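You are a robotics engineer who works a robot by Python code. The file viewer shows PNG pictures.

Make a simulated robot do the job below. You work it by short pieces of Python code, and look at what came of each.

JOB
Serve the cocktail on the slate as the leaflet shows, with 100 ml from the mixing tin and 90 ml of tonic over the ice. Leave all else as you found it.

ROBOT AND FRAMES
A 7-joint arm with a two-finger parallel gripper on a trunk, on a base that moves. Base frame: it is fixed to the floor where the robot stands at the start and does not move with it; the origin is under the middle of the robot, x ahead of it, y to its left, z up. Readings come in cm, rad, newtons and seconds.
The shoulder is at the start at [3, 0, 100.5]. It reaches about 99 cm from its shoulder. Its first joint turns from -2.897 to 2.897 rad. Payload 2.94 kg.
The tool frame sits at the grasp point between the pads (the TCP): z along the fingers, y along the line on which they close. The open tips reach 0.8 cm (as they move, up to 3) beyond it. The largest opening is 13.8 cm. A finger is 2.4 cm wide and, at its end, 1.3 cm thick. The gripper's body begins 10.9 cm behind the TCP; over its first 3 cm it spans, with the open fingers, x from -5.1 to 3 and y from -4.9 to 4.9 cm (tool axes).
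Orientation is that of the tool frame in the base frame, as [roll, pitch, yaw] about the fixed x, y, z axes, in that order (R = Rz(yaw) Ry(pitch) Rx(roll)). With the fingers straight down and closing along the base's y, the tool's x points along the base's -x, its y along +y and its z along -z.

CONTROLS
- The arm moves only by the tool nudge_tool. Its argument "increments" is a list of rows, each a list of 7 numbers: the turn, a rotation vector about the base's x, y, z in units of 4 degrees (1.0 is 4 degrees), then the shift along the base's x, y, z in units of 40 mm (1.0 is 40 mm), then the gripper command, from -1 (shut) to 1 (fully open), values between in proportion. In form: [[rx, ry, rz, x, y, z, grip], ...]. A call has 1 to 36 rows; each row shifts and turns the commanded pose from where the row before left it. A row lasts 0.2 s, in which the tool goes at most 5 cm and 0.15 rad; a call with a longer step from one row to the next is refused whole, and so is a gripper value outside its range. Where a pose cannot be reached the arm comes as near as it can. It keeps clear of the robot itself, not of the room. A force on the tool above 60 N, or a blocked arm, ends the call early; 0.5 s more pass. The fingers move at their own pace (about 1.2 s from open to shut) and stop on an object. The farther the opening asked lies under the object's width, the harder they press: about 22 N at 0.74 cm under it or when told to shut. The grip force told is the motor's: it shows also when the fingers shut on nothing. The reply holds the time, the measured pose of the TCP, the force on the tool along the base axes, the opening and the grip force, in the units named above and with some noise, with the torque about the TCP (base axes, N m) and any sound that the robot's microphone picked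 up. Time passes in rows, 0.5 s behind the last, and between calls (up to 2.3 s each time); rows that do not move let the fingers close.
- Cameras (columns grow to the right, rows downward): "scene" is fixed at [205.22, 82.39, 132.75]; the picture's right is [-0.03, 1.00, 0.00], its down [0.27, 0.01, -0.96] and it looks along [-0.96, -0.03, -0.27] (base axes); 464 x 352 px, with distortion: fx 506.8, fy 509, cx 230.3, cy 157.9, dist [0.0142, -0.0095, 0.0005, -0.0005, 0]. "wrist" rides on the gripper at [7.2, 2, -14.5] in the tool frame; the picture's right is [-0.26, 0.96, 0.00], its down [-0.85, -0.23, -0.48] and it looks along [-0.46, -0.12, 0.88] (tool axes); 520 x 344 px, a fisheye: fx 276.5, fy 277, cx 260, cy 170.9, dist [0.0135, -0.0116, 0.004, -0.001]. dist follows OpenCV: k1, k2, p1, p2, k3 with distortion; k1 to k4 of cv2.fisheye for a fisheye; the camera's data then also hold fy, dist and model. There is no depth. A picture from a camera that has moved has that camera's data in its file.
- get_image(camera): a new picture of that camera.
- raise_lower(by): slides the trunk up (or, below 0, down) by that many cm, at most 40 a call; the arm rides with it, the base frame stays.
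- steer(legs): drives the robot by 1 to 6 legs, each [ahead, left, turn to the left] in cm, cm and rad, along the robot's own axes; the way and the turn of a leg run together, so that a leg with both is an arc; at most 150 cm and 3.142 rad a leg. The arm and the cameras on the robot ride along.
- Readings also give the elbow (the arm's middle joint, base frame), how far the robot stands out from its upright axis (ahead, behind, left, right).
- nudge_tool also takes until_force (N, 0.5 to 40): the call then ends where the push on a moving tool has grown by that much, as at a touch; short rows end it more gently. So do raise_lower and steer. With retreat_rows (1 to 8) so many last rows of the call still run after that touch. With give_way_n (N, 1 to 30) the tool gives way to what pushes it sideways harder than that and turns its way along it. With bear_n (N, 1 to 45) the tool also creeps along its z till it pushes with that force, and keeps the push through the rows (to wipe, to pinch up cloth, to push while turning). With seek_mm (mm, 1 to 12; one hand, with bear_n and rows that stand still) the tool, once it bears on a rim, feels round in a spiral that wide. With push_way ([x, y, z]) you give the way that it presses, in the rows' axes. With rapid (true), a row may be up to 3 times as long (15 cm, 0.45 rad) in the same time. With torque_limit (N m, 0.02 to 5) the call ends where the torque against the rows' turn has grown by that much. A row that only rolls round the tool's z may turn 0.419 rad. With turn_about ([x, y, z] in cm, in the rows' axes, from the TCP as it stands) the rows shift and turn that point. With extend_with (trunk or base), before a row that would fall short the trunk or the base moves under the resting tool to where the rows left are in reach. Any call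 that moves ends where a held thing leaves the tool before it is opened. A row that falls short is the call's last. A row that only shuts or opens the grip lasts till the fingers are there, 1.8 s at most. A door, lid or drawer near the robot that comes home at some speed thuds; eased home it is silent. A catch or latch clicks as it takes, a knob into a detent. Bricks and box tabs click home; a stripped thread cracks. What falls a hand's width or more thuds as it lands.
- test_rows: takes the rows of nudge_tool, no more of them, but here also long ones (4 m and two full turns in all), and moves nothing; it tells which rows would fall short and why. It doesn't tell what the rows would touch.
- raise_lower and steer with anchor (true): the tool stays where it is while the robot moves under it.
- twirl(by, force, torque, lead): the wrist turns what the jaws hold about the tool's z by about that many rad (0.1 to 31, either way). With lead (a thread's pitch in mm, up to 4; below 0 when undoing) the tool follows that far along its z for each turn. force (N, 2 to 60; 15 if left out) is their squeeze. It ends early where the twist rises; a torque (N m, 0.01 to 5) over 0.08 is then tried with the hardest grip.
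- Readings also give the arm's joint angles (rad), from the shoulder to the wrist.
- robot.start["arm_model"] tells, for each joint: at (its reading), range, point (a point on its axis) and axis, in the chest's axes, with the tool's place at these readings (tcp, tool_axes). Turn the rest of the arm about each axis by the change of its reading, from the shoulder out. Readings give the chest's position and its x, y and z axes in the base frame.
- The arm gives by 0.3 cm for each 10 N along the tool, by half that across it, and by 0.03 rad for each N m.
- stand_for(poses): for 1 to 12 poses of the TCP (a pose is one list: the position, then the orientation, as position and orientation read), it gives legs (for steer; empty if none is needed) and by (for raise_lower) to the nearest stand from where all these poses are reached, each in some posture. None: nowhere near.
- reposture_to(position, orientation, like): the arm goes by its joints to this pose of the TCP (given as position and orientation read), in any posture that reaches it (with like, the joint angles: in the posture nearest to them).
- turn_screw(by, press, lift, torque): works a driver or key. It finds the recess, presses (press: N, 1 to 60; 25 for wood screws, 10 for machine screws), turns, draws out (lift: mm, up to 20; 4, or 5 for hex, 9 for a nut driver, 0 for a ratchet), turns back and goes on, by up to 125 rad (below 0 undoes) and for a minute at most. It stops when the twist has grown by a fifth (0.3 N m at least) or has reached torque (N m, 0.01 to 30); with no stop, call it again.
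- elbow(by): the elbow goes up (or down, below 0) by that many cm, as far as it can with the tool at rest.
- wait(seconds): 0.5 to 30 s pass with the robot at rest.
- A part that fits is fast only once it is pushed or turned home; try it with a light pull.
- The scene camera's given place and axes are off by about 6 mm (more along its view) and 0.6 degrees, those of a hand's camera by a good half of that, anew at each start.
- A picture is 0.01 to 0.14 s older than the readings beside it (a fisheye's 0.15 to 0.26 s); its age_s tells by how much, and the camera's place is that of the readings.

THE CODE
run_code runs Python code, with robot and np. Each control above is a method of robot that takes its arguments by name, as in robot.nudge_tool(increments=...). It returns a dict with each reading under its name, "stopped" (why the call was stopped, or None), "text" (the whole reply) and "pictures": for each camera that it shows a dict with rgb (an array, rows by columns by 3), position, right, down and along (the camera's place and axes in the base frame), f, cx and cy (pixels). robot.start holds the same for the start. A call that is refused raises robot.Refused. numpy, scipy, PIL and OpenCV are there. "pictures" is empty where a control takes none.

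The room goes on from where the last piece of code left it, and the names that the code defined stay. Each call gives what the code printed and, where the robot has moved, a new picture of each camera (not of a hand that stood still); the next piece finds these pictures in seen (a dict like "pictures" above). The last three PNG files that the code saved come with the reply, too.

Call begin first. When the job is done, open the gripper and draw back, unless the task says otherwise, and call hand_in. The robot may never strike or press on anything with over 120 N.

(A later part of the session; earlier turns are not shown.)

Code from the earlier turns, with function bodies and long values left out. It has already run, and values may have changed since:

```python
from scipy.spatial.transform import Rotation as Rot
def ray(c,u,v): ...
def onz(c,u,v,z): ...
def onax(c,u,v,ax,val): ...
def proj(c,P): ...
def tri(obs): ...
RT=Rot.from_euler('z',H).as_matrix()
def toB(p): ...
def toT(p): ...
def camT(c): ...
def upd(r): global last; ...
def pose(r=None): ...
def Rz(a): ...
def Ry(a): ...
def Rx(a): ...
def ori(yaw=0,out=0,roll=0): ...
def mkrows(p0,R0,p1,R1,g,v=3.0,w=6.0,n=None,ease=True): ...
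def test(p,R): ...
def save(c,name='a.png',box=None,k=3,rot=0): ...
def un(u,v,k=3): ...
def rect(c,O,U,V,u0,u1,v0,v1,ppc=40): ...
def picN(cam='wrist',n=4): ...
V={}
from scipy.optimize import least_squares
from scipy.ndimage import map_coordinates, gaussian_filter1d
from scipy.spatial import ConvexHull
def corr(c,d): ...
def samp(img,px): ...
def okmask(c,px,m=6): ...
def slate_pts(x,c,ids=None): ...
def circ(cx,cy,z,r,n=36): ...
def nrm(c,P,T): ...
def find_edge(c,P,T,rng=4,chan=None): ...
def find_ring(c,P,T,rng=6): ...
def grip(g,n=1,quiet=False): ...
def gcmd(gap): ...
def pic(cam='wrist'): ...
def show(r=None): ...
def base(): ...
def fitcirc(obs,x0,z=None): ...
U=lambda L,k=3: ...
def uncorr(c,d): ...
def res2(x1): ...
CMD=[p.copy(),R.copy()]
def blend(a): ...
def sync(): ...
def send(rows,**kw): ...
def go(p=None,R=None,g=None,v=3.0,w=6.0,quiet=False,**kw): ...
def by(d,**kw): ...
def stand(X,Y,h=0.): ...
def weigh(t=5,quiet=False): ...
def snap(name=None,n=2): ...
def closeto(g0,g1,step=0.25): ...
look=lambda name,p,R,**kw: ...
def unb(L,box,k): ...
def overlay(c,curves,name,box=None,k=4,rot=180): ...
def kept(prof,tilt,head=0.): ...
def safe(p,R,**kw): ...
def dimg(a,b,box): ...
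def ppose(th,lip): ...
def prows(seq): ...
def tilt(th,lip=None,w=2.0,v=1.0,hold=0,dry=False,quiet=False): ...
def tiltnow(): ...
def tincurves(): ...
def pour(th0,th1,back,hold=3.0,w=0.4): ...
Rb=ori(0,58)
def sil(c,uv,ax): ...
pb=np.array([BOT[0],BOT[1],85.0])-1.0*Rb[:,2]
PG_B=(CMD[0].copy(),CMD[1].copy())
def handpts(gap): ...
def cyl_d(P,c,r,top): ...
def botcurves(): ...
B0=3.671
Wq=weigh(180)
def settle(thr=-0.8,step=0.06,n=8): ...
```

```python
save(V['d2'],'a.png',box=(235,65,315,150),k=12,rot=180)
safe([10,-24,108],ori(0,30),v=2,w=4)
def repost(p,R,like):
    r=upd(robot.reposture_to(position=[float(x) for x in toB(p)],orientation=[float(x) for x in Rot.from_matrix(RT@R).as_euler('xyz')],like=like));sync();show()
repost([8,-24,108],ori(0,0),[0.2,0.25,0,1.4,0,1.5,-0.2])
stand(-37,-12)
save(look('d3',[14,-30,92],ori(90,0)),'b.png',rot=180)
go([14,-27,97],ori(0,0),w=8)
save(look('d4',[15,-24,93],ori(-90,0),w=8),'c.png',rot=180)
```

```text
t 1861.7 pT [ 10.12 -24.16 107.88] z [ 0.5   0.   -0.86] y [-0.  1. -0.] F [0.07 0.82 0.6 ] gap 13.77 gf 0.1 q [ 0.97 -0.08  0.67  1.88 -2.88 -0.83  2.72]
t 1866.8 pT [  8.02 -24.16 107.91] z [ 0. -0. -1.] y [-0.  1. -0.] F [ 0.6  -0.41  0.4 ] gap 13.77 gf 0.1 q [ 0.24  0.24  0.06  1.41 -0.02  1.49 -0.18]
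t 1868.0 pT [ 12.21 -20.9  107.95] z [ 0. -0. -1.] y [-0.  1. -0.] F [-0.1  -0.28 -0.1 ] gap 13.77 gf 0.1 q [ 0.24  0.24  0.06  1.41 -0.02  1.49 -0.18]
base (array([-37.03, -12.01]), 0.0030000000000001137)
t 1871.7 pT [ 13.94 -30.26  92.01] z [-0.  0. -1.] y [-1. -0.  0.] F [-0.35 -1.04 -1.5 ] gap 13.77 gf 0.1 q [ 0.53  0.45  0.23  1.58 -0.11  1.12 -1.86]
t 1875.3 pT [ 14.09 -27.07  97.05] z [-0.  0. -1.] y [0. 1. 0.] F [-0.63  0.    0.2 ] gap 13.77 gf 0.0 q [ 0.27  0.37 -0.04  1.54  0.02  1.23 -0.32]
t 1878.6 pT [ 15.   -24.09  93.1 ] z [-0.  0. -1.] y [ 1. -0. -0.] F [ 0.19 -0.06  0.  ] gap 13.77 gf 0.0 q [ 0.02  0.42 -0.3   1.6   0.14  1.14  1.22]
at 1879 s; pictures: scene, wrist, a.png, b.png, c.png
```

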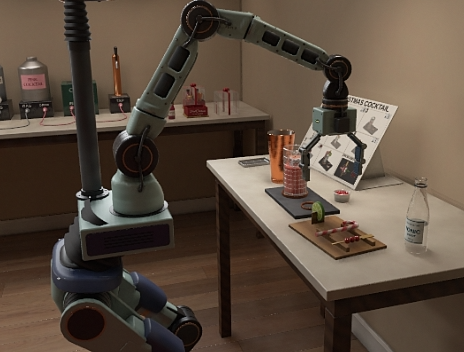

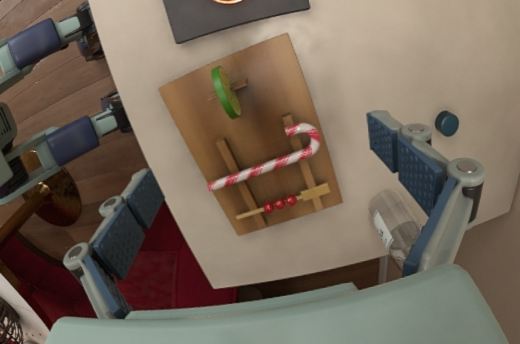

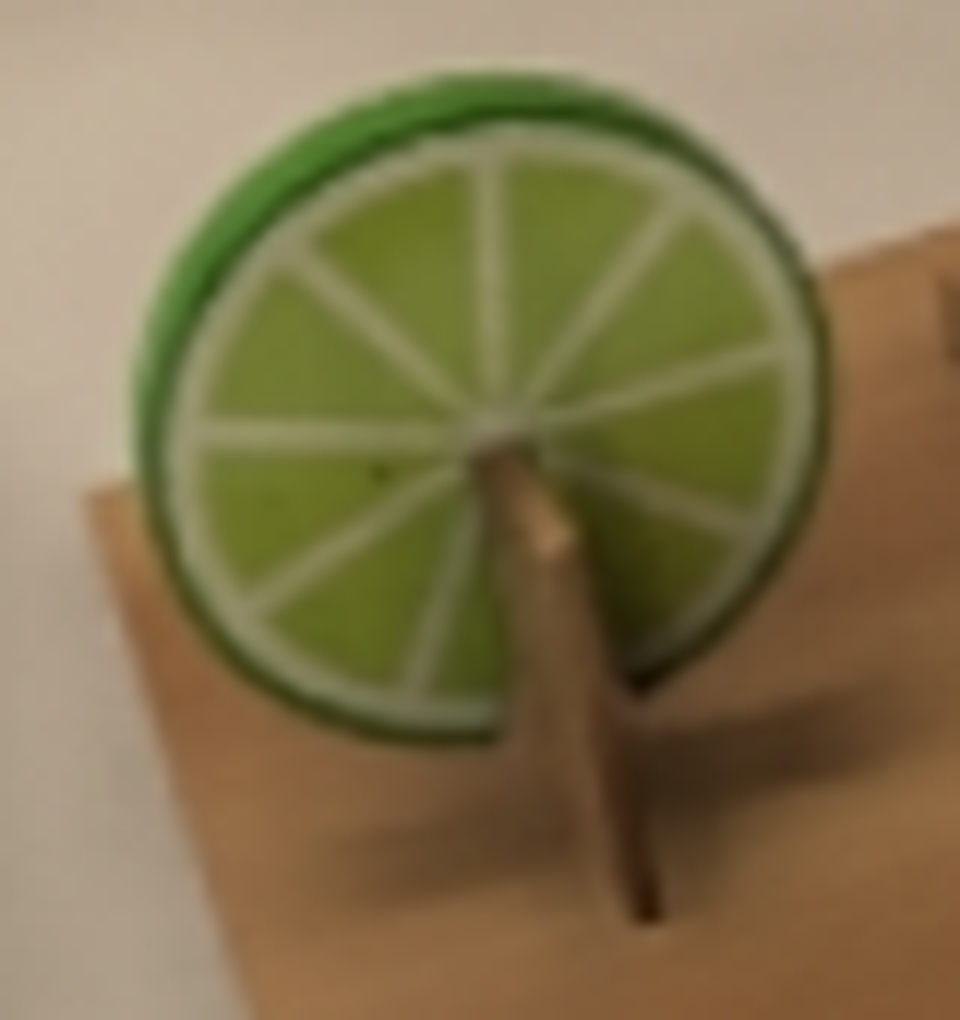

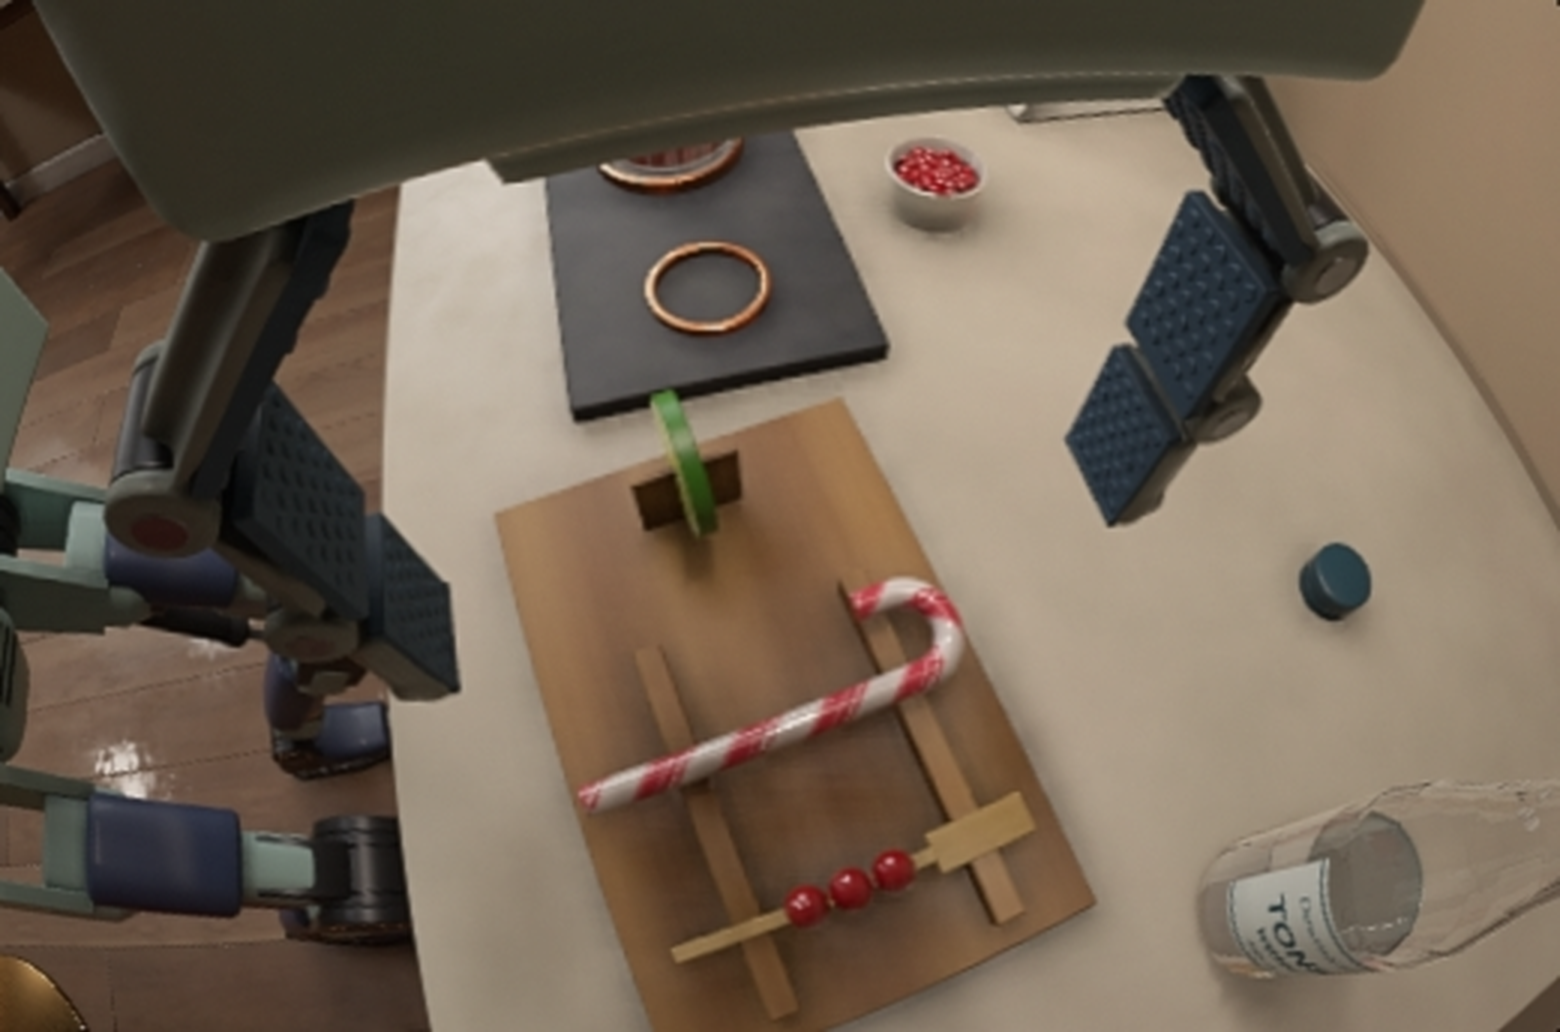

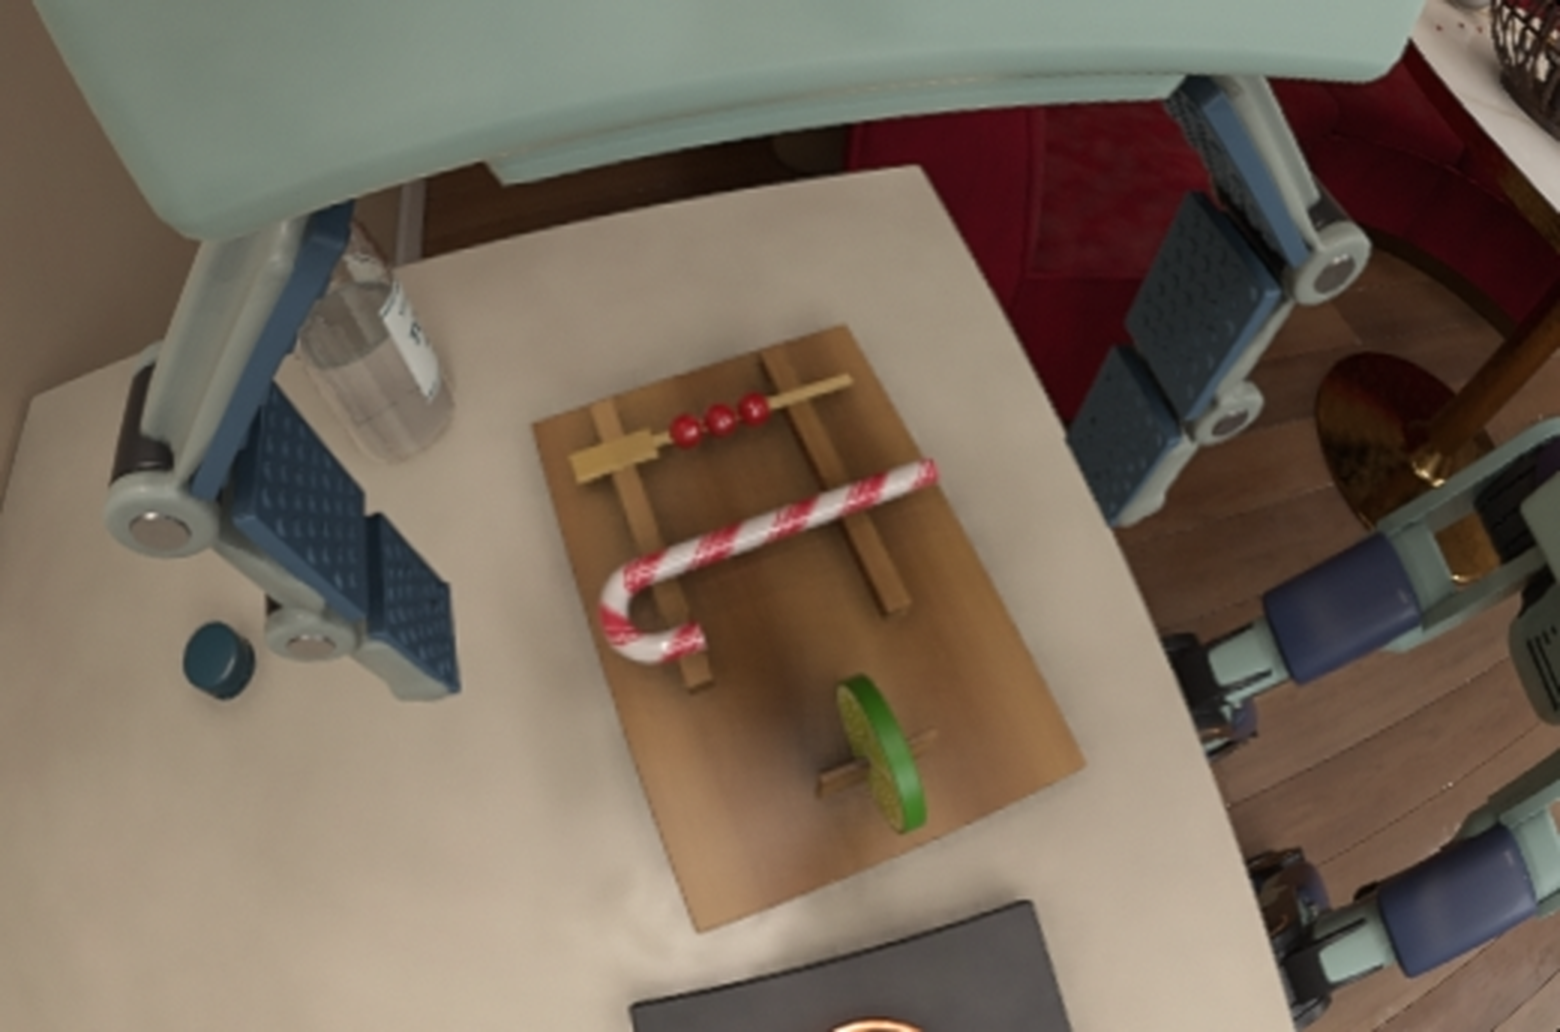

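```python
def T4(*pts,keys=('d1','d2','d3','d4')):
    return tri([(V[k],*un(*p)) for k,p in zip(keys,pts) if p])
F={}
for n,pts in dict(b1=[(1031,647),(1120,589),(892,871),(686,431)],b2=[(1049,683),(1143,601),(849,888),(719,420)],b3=[(1066,720),(1170,613),(806,905),(753,409)],
  tip=[(1117,828),(1258,657),(675,955),(851,379)],pL=[(960,541),(1037,560),(1018,791),(580,484)],pR=[(992,529),None,(1034,826),(569,458)],pL0=[(997,619),None,(926,834),(660,455)],pR0=[(1029,606),None,(945,871),(650,430)],
  clong=[(992,925),(1147,727),(587,799),(932,472)],cshort=[(788,675),(891,628),(855,603),(700,636)],ctop=[(812,587),None,(946,622),(614,612)],
  finF=[(668,880),(755,710),(632,484),(935,733)],finB=[(621,790),None,(738,451),(820,778)],bFL=[None,(733,978),(496,514),(1086,765)],bBL=[(512,683),(638,707),(842,398),(699,932)],bBR=[(1037,487),None,(1097,903),(531,424)]).items():
    F[n],e=T4(*pts);print(n,F[n],e)
def gmask(c):
    im=c['rgb'].astype(float);return (im[...,1]-0.5*im[...,0]-0.5*im[...,2]>14)&(im[...,1]>im[...,0]*0.98)
def disc(x,n=90):
    cx,cy,cz,yaw,lean,R,t=x;Q=Rz(yaw)@Ry(lean);a=np.linspace(0,2*np.pi,n,endpoint=False)
    return np.concatenate([np.stack([0*a+s*t/2,R*np.cos(a),R*np.sin(a)],1)@Q.T+[cx,cy,cz] for s in(-1,1)])
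def hullpts(c,P):
    q=proj(c,P);h=ConvexHull(q);return q[h.vertices]
def lime_edges(c,x,rng=3,skip=None):
    q=hullpts(c,disc(x));q2=np.roll(q,-1,0);L=np.linalg.norm(q2-q,axis=1);s=np.concatenate([[0],np.cumsum(L)])
    ss=np.linspace(0,s[-1],60,endpoint=False);qq=np.vstack([q,q[:1]]);f=lambda t:np.stack([np.interp(t%s[-1],s,qq[:,i]) for i in(0,1)],1)
    p=f(ss);t=f(ss+1)-f(ss-1);t/=np.linalg.norm(t,axis=1)[:,None];n=np.stack([t[:,1],-t[:,0]],1)
    im=c['rgb'].astype(float);g=(im[...,1]-im[...,0])/(im.sum(2)+30)*255
    ts=np.arange(-rng,rng+.01,.1);pr=samp(g,p[:,None]+n[:,None]*ts[None,:,None]);d=-gaussian_filter1d(pr,5,axis=1,order=1)
    k=d.argmax(1);ok=(k>2)&(k<len(ts)-3)&(d.max(1)*10>5)
    return (p+n*ts[k][:,None])[ok]
def hulld(c,P,pts):
    q=proj(c,P);e=ConvexHull(q).equations;return (pts@e[:,:2].T+e[:,2]).max(1)
lx=np.array([*((F['finF']+F['finB'])/2+[0,0,0.2]),-7,0,2.5,0.6])
for rng in(6,4,3):
    E=[lime_edges(V[k],lx,rng) for k in('d1','d2','d3','d4')]
    o=least_squares(lambda x:np.concatenate([hulld(V[k],disc(x),e) for k,e in zip(('d1','d2','d3','d4'),E)]),lx,loss='soft_l1',f_scale=.5,diff_step=1e-4,x_scale=[1,1,1,10,10,1,1]);lx=o.x;print(lx,np.median(np.abs(o.fun)),[len(e) for e in E])
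for k,n in zip(('d2','d3','d4'),'abc'):
    u,v=proj(V[k],lx[:3])[0].astype(int);overlay(V[k],[disc(lx,40)],n+'.png',box=(u-40,v-40,u+40,v+40),k=8)
```

```text
b1 [ 15.78 -36.47  80.13] [0.04, 0.01, 0.06, 0.08]
b2 [ 14.35 -36.61  80.15] [0.06, 0.03, 0.05, 0.06]
b3 [ 12.9  -36.76  80.17] [0.04, 0.02, 0.09, 0.07]
tip [  8.6  -37.26  80.15] [0.06, 0.01, 0.11, 0.15]
pL [ 20.41 -35.27  80.1 ] [0.08, 0.01, 0.13, 0.14]
pR [ 20.57 -36.58  80.15] [0.14, 0.09, 0.09]
pL0 [ 17.1  -35.62  80.18] [0.05, 0.11, 0.16]
pR0 [ 17.26 -36.95  80.18] [0.02, 0.15, 0.16]
clong [  7.05 -31.86  80.51] [0.04, 0.04, 0.11, 0.14]
cshort [ 17.17 -27.68  80.56] [0.11, 0.05, 0.13, 0.12]
ctop [ 19.9  -29.26  80.85] [0.15, 0.08, 0.14]
finF [ 11.04 -22.05  82.24] [0.58, 0.03, 0.17, 0.41]
finB [ 14.65 -21.54  81.98] [0.09, 0.12, 0.09]
bFL [  4.94 -19.61  78.66] [0.13, 0.11, 0.12]
bBL [ 19.8  -17.95  78.63] [0.04, 0.06, 0.15, 0.14]
bBR [ 22.24 -39.79  78.77] [0.06, 0.09, 0.07]
[ 12.8  -21.68  82.13   4.04  -1.44   2.54   0.68] 0.6194626695060776 [55, 52, 55, 37]
[ 12.78 -21.66  82.15   4.84  -2.56   2.54   0.74] 0.686954244128259 [60, 53, 56, 42]
[ 12.78 -21.66  82.15   4.51  -2.42   2.54   0.74] 0.6905024431930258 [60, 53, 55, 41]
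at 1879 s; pictures: a.png, b.png, c.png
```

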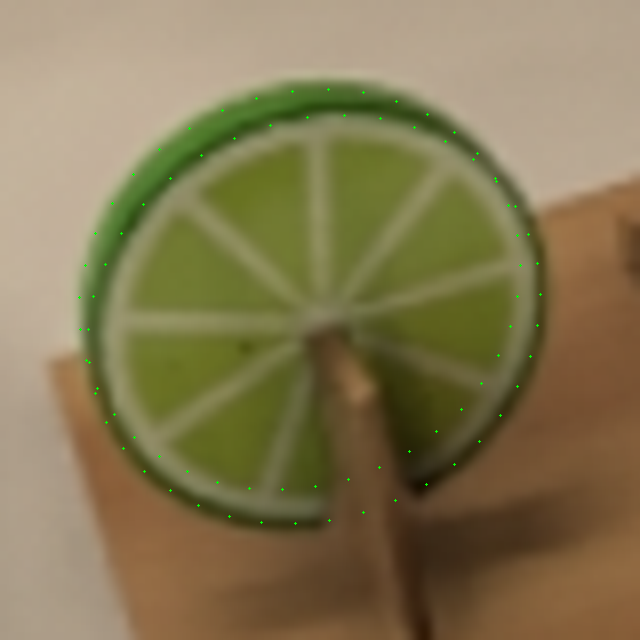

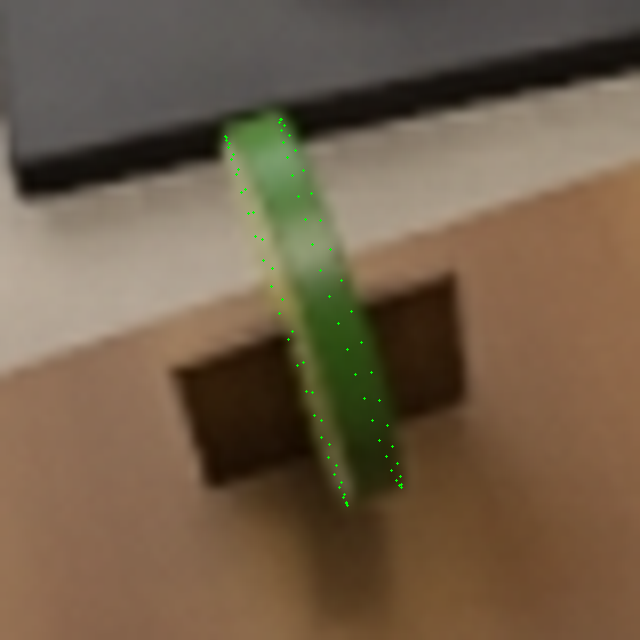

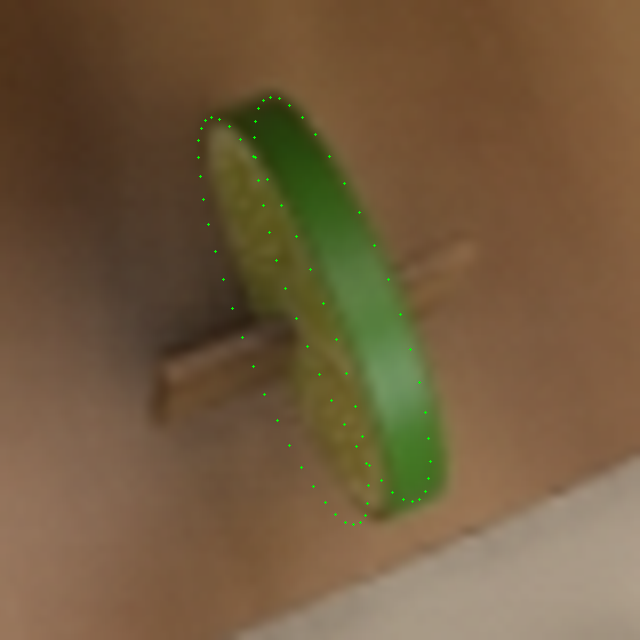

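```python
RL=ori(-90+6.0,0)
go([12.75,-21.68,91],RL,g=gcmd(3.0),v=1.5)
go([12.75,-21.68,85.95],RL,v=1.0)
c=snap('l1',4)
lx[3]=6.0;lx[4]=0;lx[0]=12.75
overlay(c,[disc(lx,40)],'a.png',box=(200,80,320,200),k=8)
print(CMD[0],pose()[0])
c=picN('scene');save(c,'c.png',box=(290,170,350,235),k=14)
```

```text
t 1880.4 pT [ 12.85 -21.68  91.24] z [ 0. -0. -1.] y [0.99 0.11 0.  ] F [ 0.54 -0.6   0.2 ] gap 2.99 gf 0.1 q [-0.01  0.37 -0.28  1.74  0.11  1.05  1.16]
t 1882.3 pT [ 12.85 -21.83  86.  ] z [ 0.  0. -1.] y [0.99 0.1  0.  ] F [-1.23 -0.22 -0.5 ] gap 2.99 gf 0.0 q [ 0.    0.44 -0.26  1.8   0.14  0.92  1.14]
[ 12.77 -21.72  85.96] [ 12.85 -21.82  86.03]
at 1883 s; pictures: scene, wrist, a.png, c.png
```

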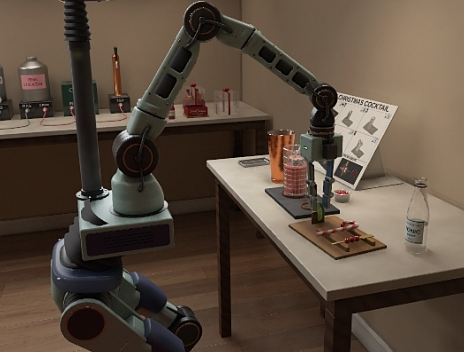

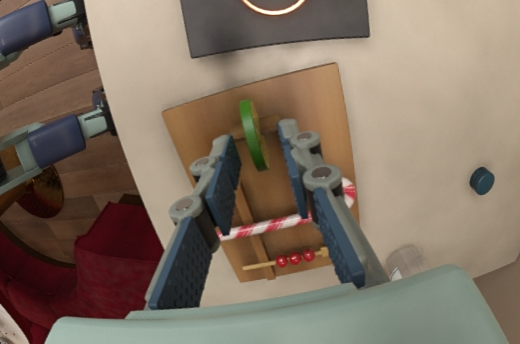

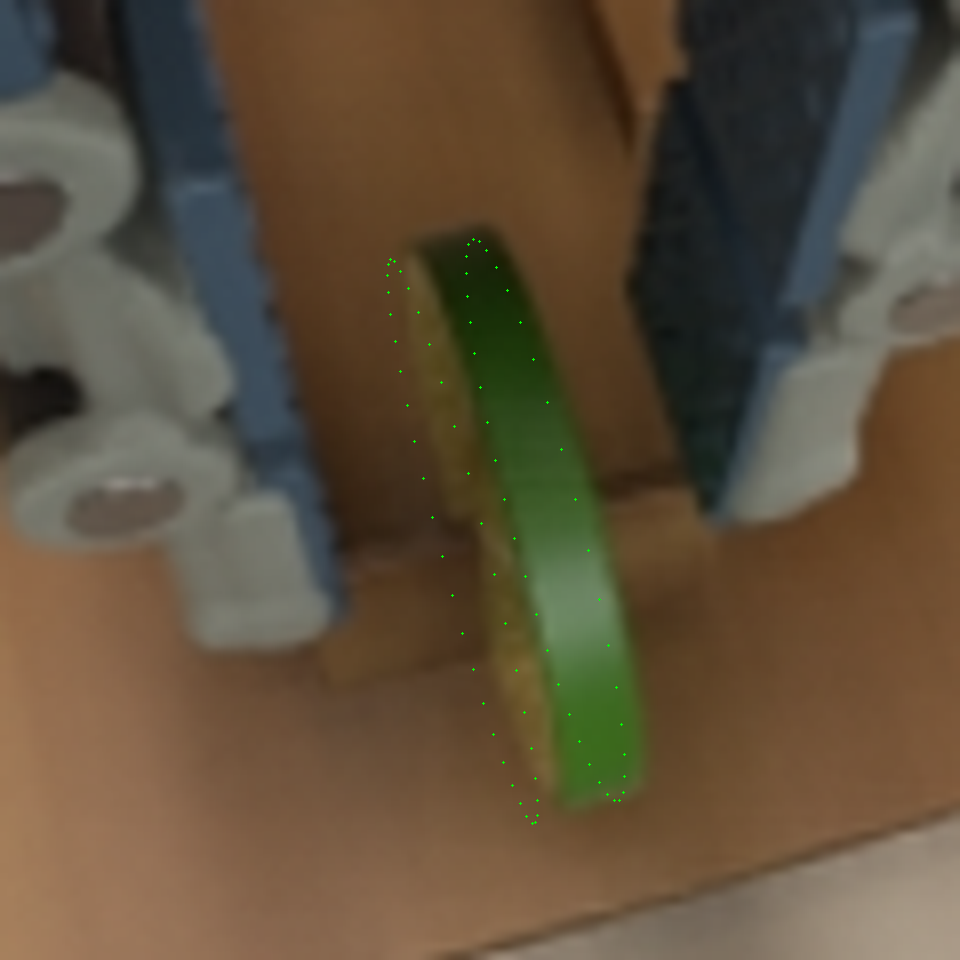

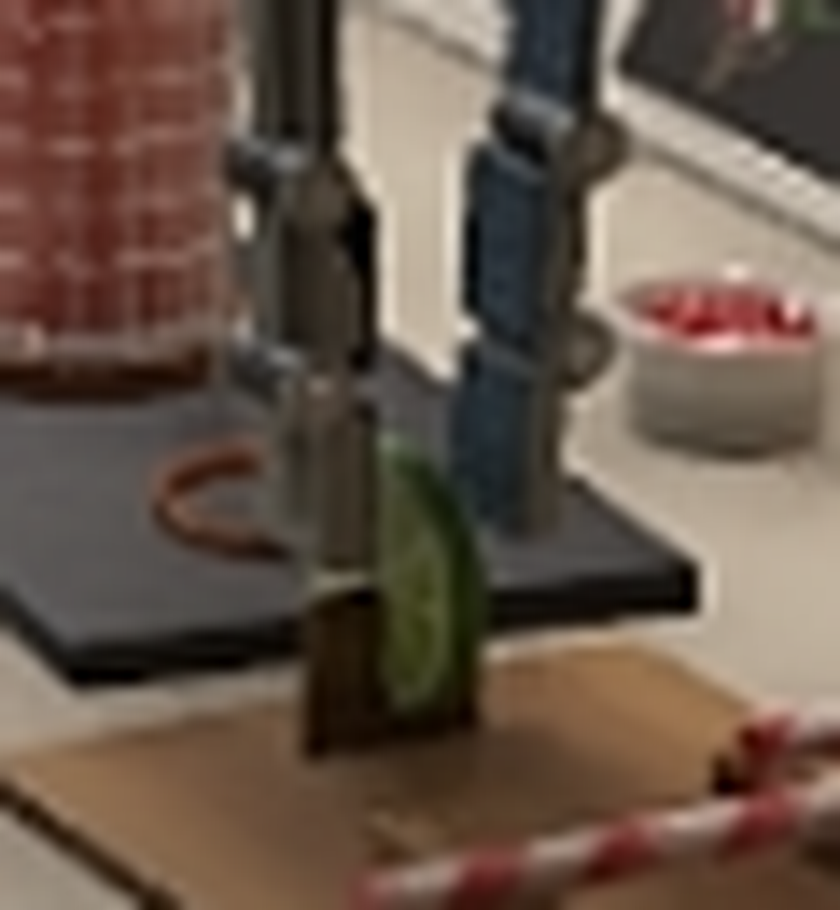

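```python
by([-0.13,0,0])
grip(gcmd(1.3));grip(gcmd(0.3),2);weigh(1)
a=snap('l2',3);PL=(CMD[0].copy(),pose()[0].copy());print(PL)
by([0,0,1.0],v=0.2);weigh(2)
by([0,0,2.5],v=0.4)
b=snap('l3',3)
save(a,'a.png',box=(200,80,320,200),k=8,rot=180);save(b,'b.png',box=(200,80,320,200),k=8,rot=180)
c=picN('scene');save(c,'c.png',box=(290,170,350,235),k=14)
```

```text
t 1883.4 pT [ 12.63 -21.83  85.98] z [ 0. -0. -1.] y [0.99 0.11 0.  ] F [-0.09  0.66 -0.3 ] gap 2.97 gf 0.1 q [-0.    0.43 -0.26  1.81  0.14  0.92  1.14]
t 1884.0 pT [ 12.63 -21.83  85.98] z [ 0. -0. -1.] y [0.99 0.11 0.  ] F [-0.51  0.06 -0.1 ] gap 1.28 gf 0.0 q [-0.    0.43 -0.26  1.81  0.14  0.92  1.14]
   >> mean force: [-0.16, 0.02, -0.36]
t 1885.1 pT [ 12.63 -21.83  85.98] z [ 0. -0. -1.] y [0.99 0.11 0.  ] F [0.48 0.79 0.3 ] gap 0.72 gf 10.5 q [-0.    0.43 -0.26  1.81  0.14  0.92  1.14]
   >> mean force: [0.04, -0.06, -0.24]
meanF [0.11, -0.206, -0.15] [-0.15]
(array([ 12.63, -21.78,  85.97]), array([ 12.63, -21.83,  85.98]))
t 1888.2 pT [ 12.74 -21.8   87.06] z [ 0. -0. -1.] y [0.99 0.11 0.  ] F [-0.22  0.92 -0.7 ] gap 0.72 gf 10.5 q [-0.    0.42 -0.27  1.79  0.13  0.94  1.15]
meanF [0.067, 0.041, -0.24] [-0.24]
t 1892.2 pT [ 12.73 -21.8   89.54] z [ 0. -0. -1.] y [0.99 0.11 0.  ] F [ 0.35 -0.54 -0.5 ] gap 0.72 gf 11.0 q [-0.01  0.39 -0.27  1.77  0.12  1.    1.16]
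at 1893 s; pictures: scene, wrist, a.png, b.png, c.png
```

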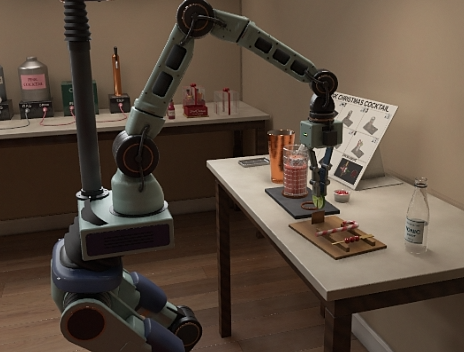

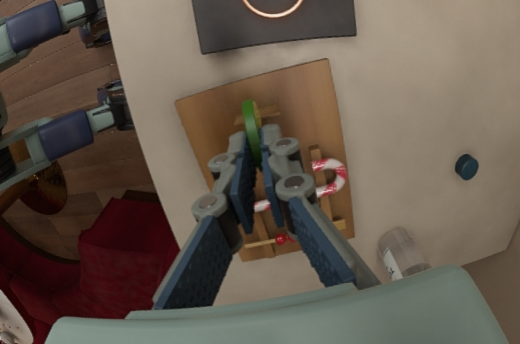

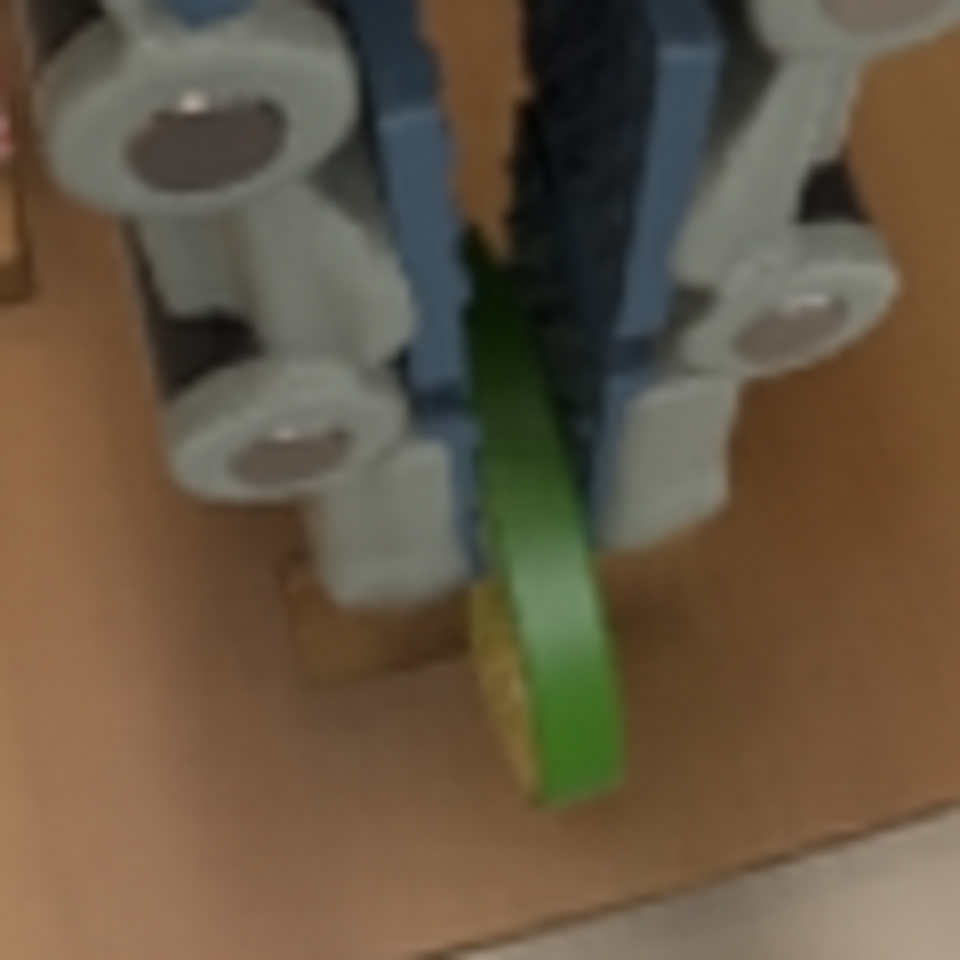

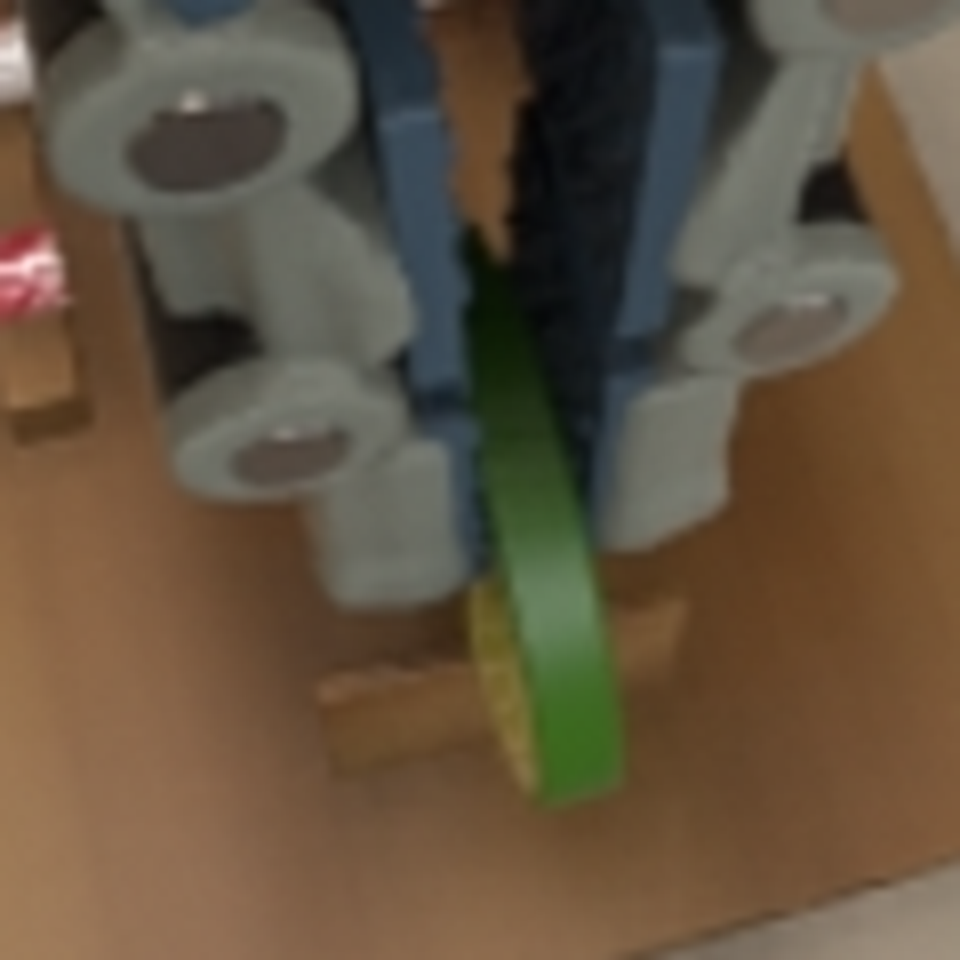

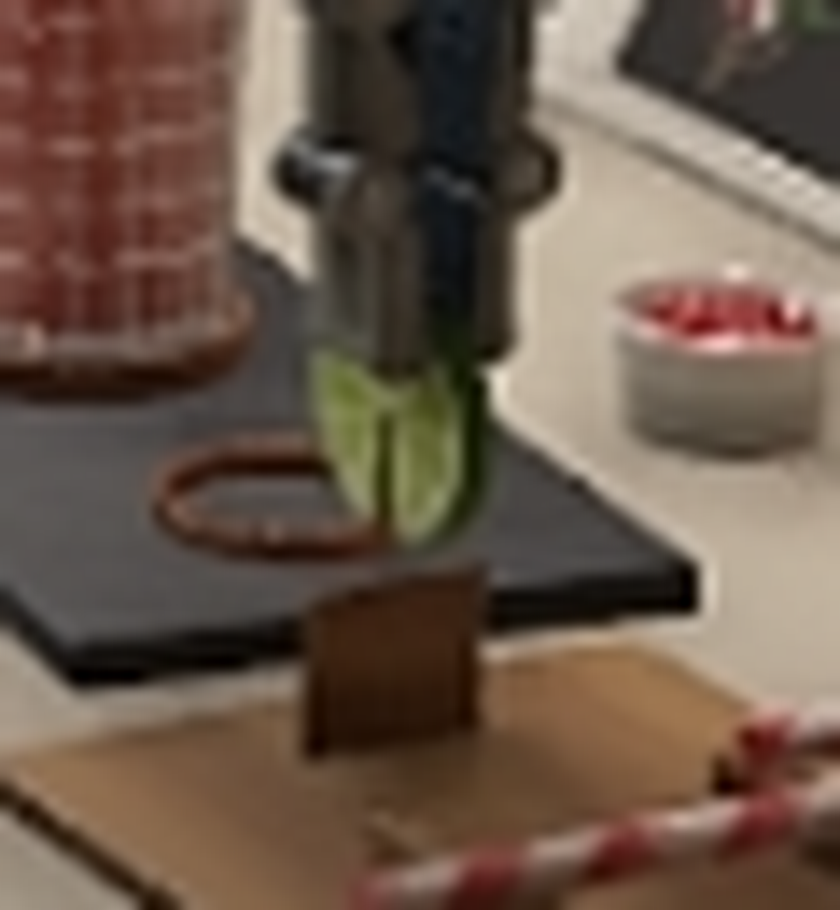

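```python
# lime in tool frame from picture l1 (same camera side as for placing)
c=V['l1'];l2=lx.copy();l2[5]=2.57;l2[6]=.72
for rng in(4,3):
    e=lime_edges(c,l2,rng)
    o=least_squares(lambda x:hulld(c,disc([x[0],x[1],*l2[2:]]),e),l2[:2],loss='soft_l1',f_scale=.5,diff_step=1e-4);l2[:2]=o.x
print(l2,'rel to tcp reading',l2[:3]-[12.85,-21.82,86.03])
RL2=ori(-90-0.9,0)
go([13,-20,102.5],v=2)
go([15.9,-3.05,102.5],RL2,v=2)
go([15.9,-3.05,101.2],RL2,v=1)
c=snap('l4',4)
save(c,'a.png',box=(190,20,330,160),k=8,rot=180)
print(CMD[0],pose()[0])
```

```text
[ 12.58 -21.68  82.15   6.     0.     2.57   0.72] rel to tcp reading [-0.27  0.14 -3.88]
t 1894.8 pT [ 13.05 -19.87 102.63] z [ 0. -0. -1.] y [0.99 0.1  0.  ] F [-0.16  0.16 -0.1 ] gap 0.72 gf 10.6 q [-0.05  0.27 -0.28  1.53  0.08  1.35  1.23]
t 1897.5 pT [ 15.81  -3.04 102.6 ] z [ 0.  0. -1.] y [ 1.   -0.02  0.  ] F [-1.55  0.73  0.5 ] gap 0.72 gf 11.0 q [-0.31  0.35 -0.19  1.41  0.07  1.38  1.71]
t 1898.5 pT [ 15.74  -3.02 101.3 ] z [ 0.  0. -1.] y [ 1.   -0.02  0.  ] F [ 0.7   0.19 -0.8 ] gap 0.72 gf 10.3 q [-0.31  0.36 -0.19  1.44  0.07  1.34  1.71]
[ 15.86  -3.04 101.23] [ 15.73  -3.05 101.34]
at 1899 s; pictures: scene, wrist, a.png
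```

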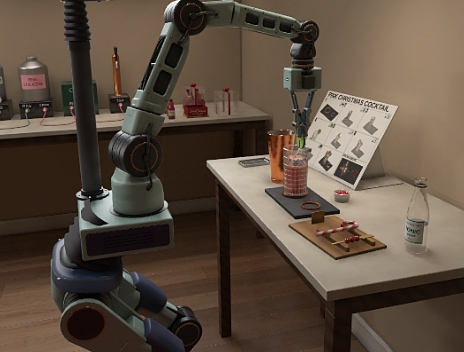

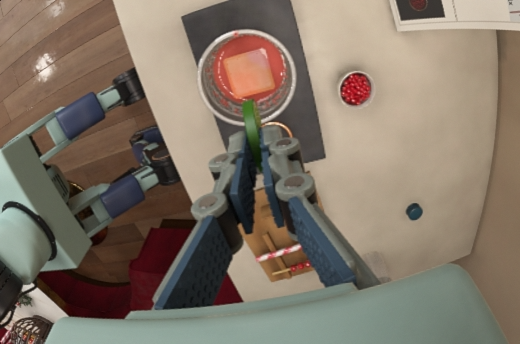

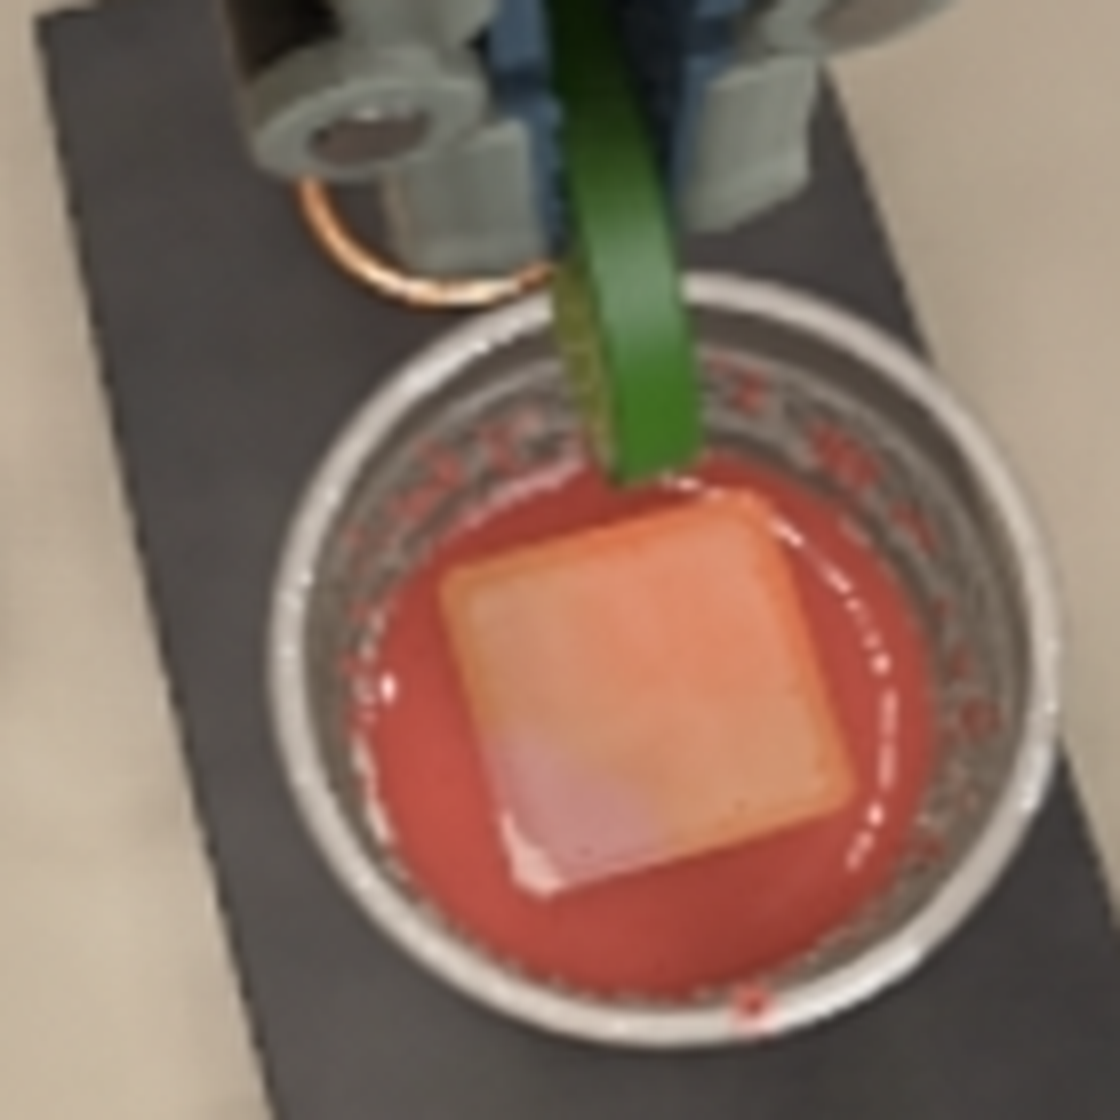

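```python
box=(190,20,330,160)
pts=unb([(287,660),(670,1028),(1045,680),(740,292),(400,398),(935,392),(390,920),(935,940),(520,322)],box,8)
for z in(93.9,94.1): gx=fitcirc([(c,pts)],[16,.6,94,3.72],z=z)
gx=fitcirc([(c,pts)],[16,.6,94,3.72],z=94.0)
p=pose()[0];tgt=np.array([gx[0]-0.06,gx[1]-gx[3]-0.15]);d=tgt-p[:2];print('shift',d)
by([d[0],d[1],-0.4],v=0.3)
c=snap('l5',3);save(c,'a.png',box=box,k=8,rot=180)
r=by([0,0,-1.6],v=0.12,until_force=1.5);weigh(3)
c=snap('l6',3);save(c,'b.png',box=box,k=8,rot=180)
c=picN('scene');save(c,'c.png',box=(270,115,330,175),k=14)
```

```text
[15.93  0.77 93.9   3.78] rms px 0.54
[15.95  0.8  94.1   3.75] rms px 0.54
[15.94  0.78 94.    3.77] rms px 0.54
shift [ 0.15 -0.08]
t 1900.1 pT [ 16.04  -3.19 100.87] z [-0.  0. -1.] y [ 1.   -0.02 -0.  ] F [ 0.28 -0.1   0.  ] gap 0.72 gf 10.4 q [-0.31  0.37 -0.19  1.44  0.07  1.34  1.71]
t 1903.9 pT [16.11 -3.12 99.54] z [-0.  0. -1.] y [ 1.   -0.02 -0.  ] F [-1.3  -0.41  0.  ] gap 0.72 gf 10.4 q [-0.31  0.37 -0.19  1.48  0.07  1.3   1.71]
meanF [0.073, 0.123, -0.15] [-0.15]
at 1907 s; pictures: scene, wrist, a.png, b.png, c.png
```

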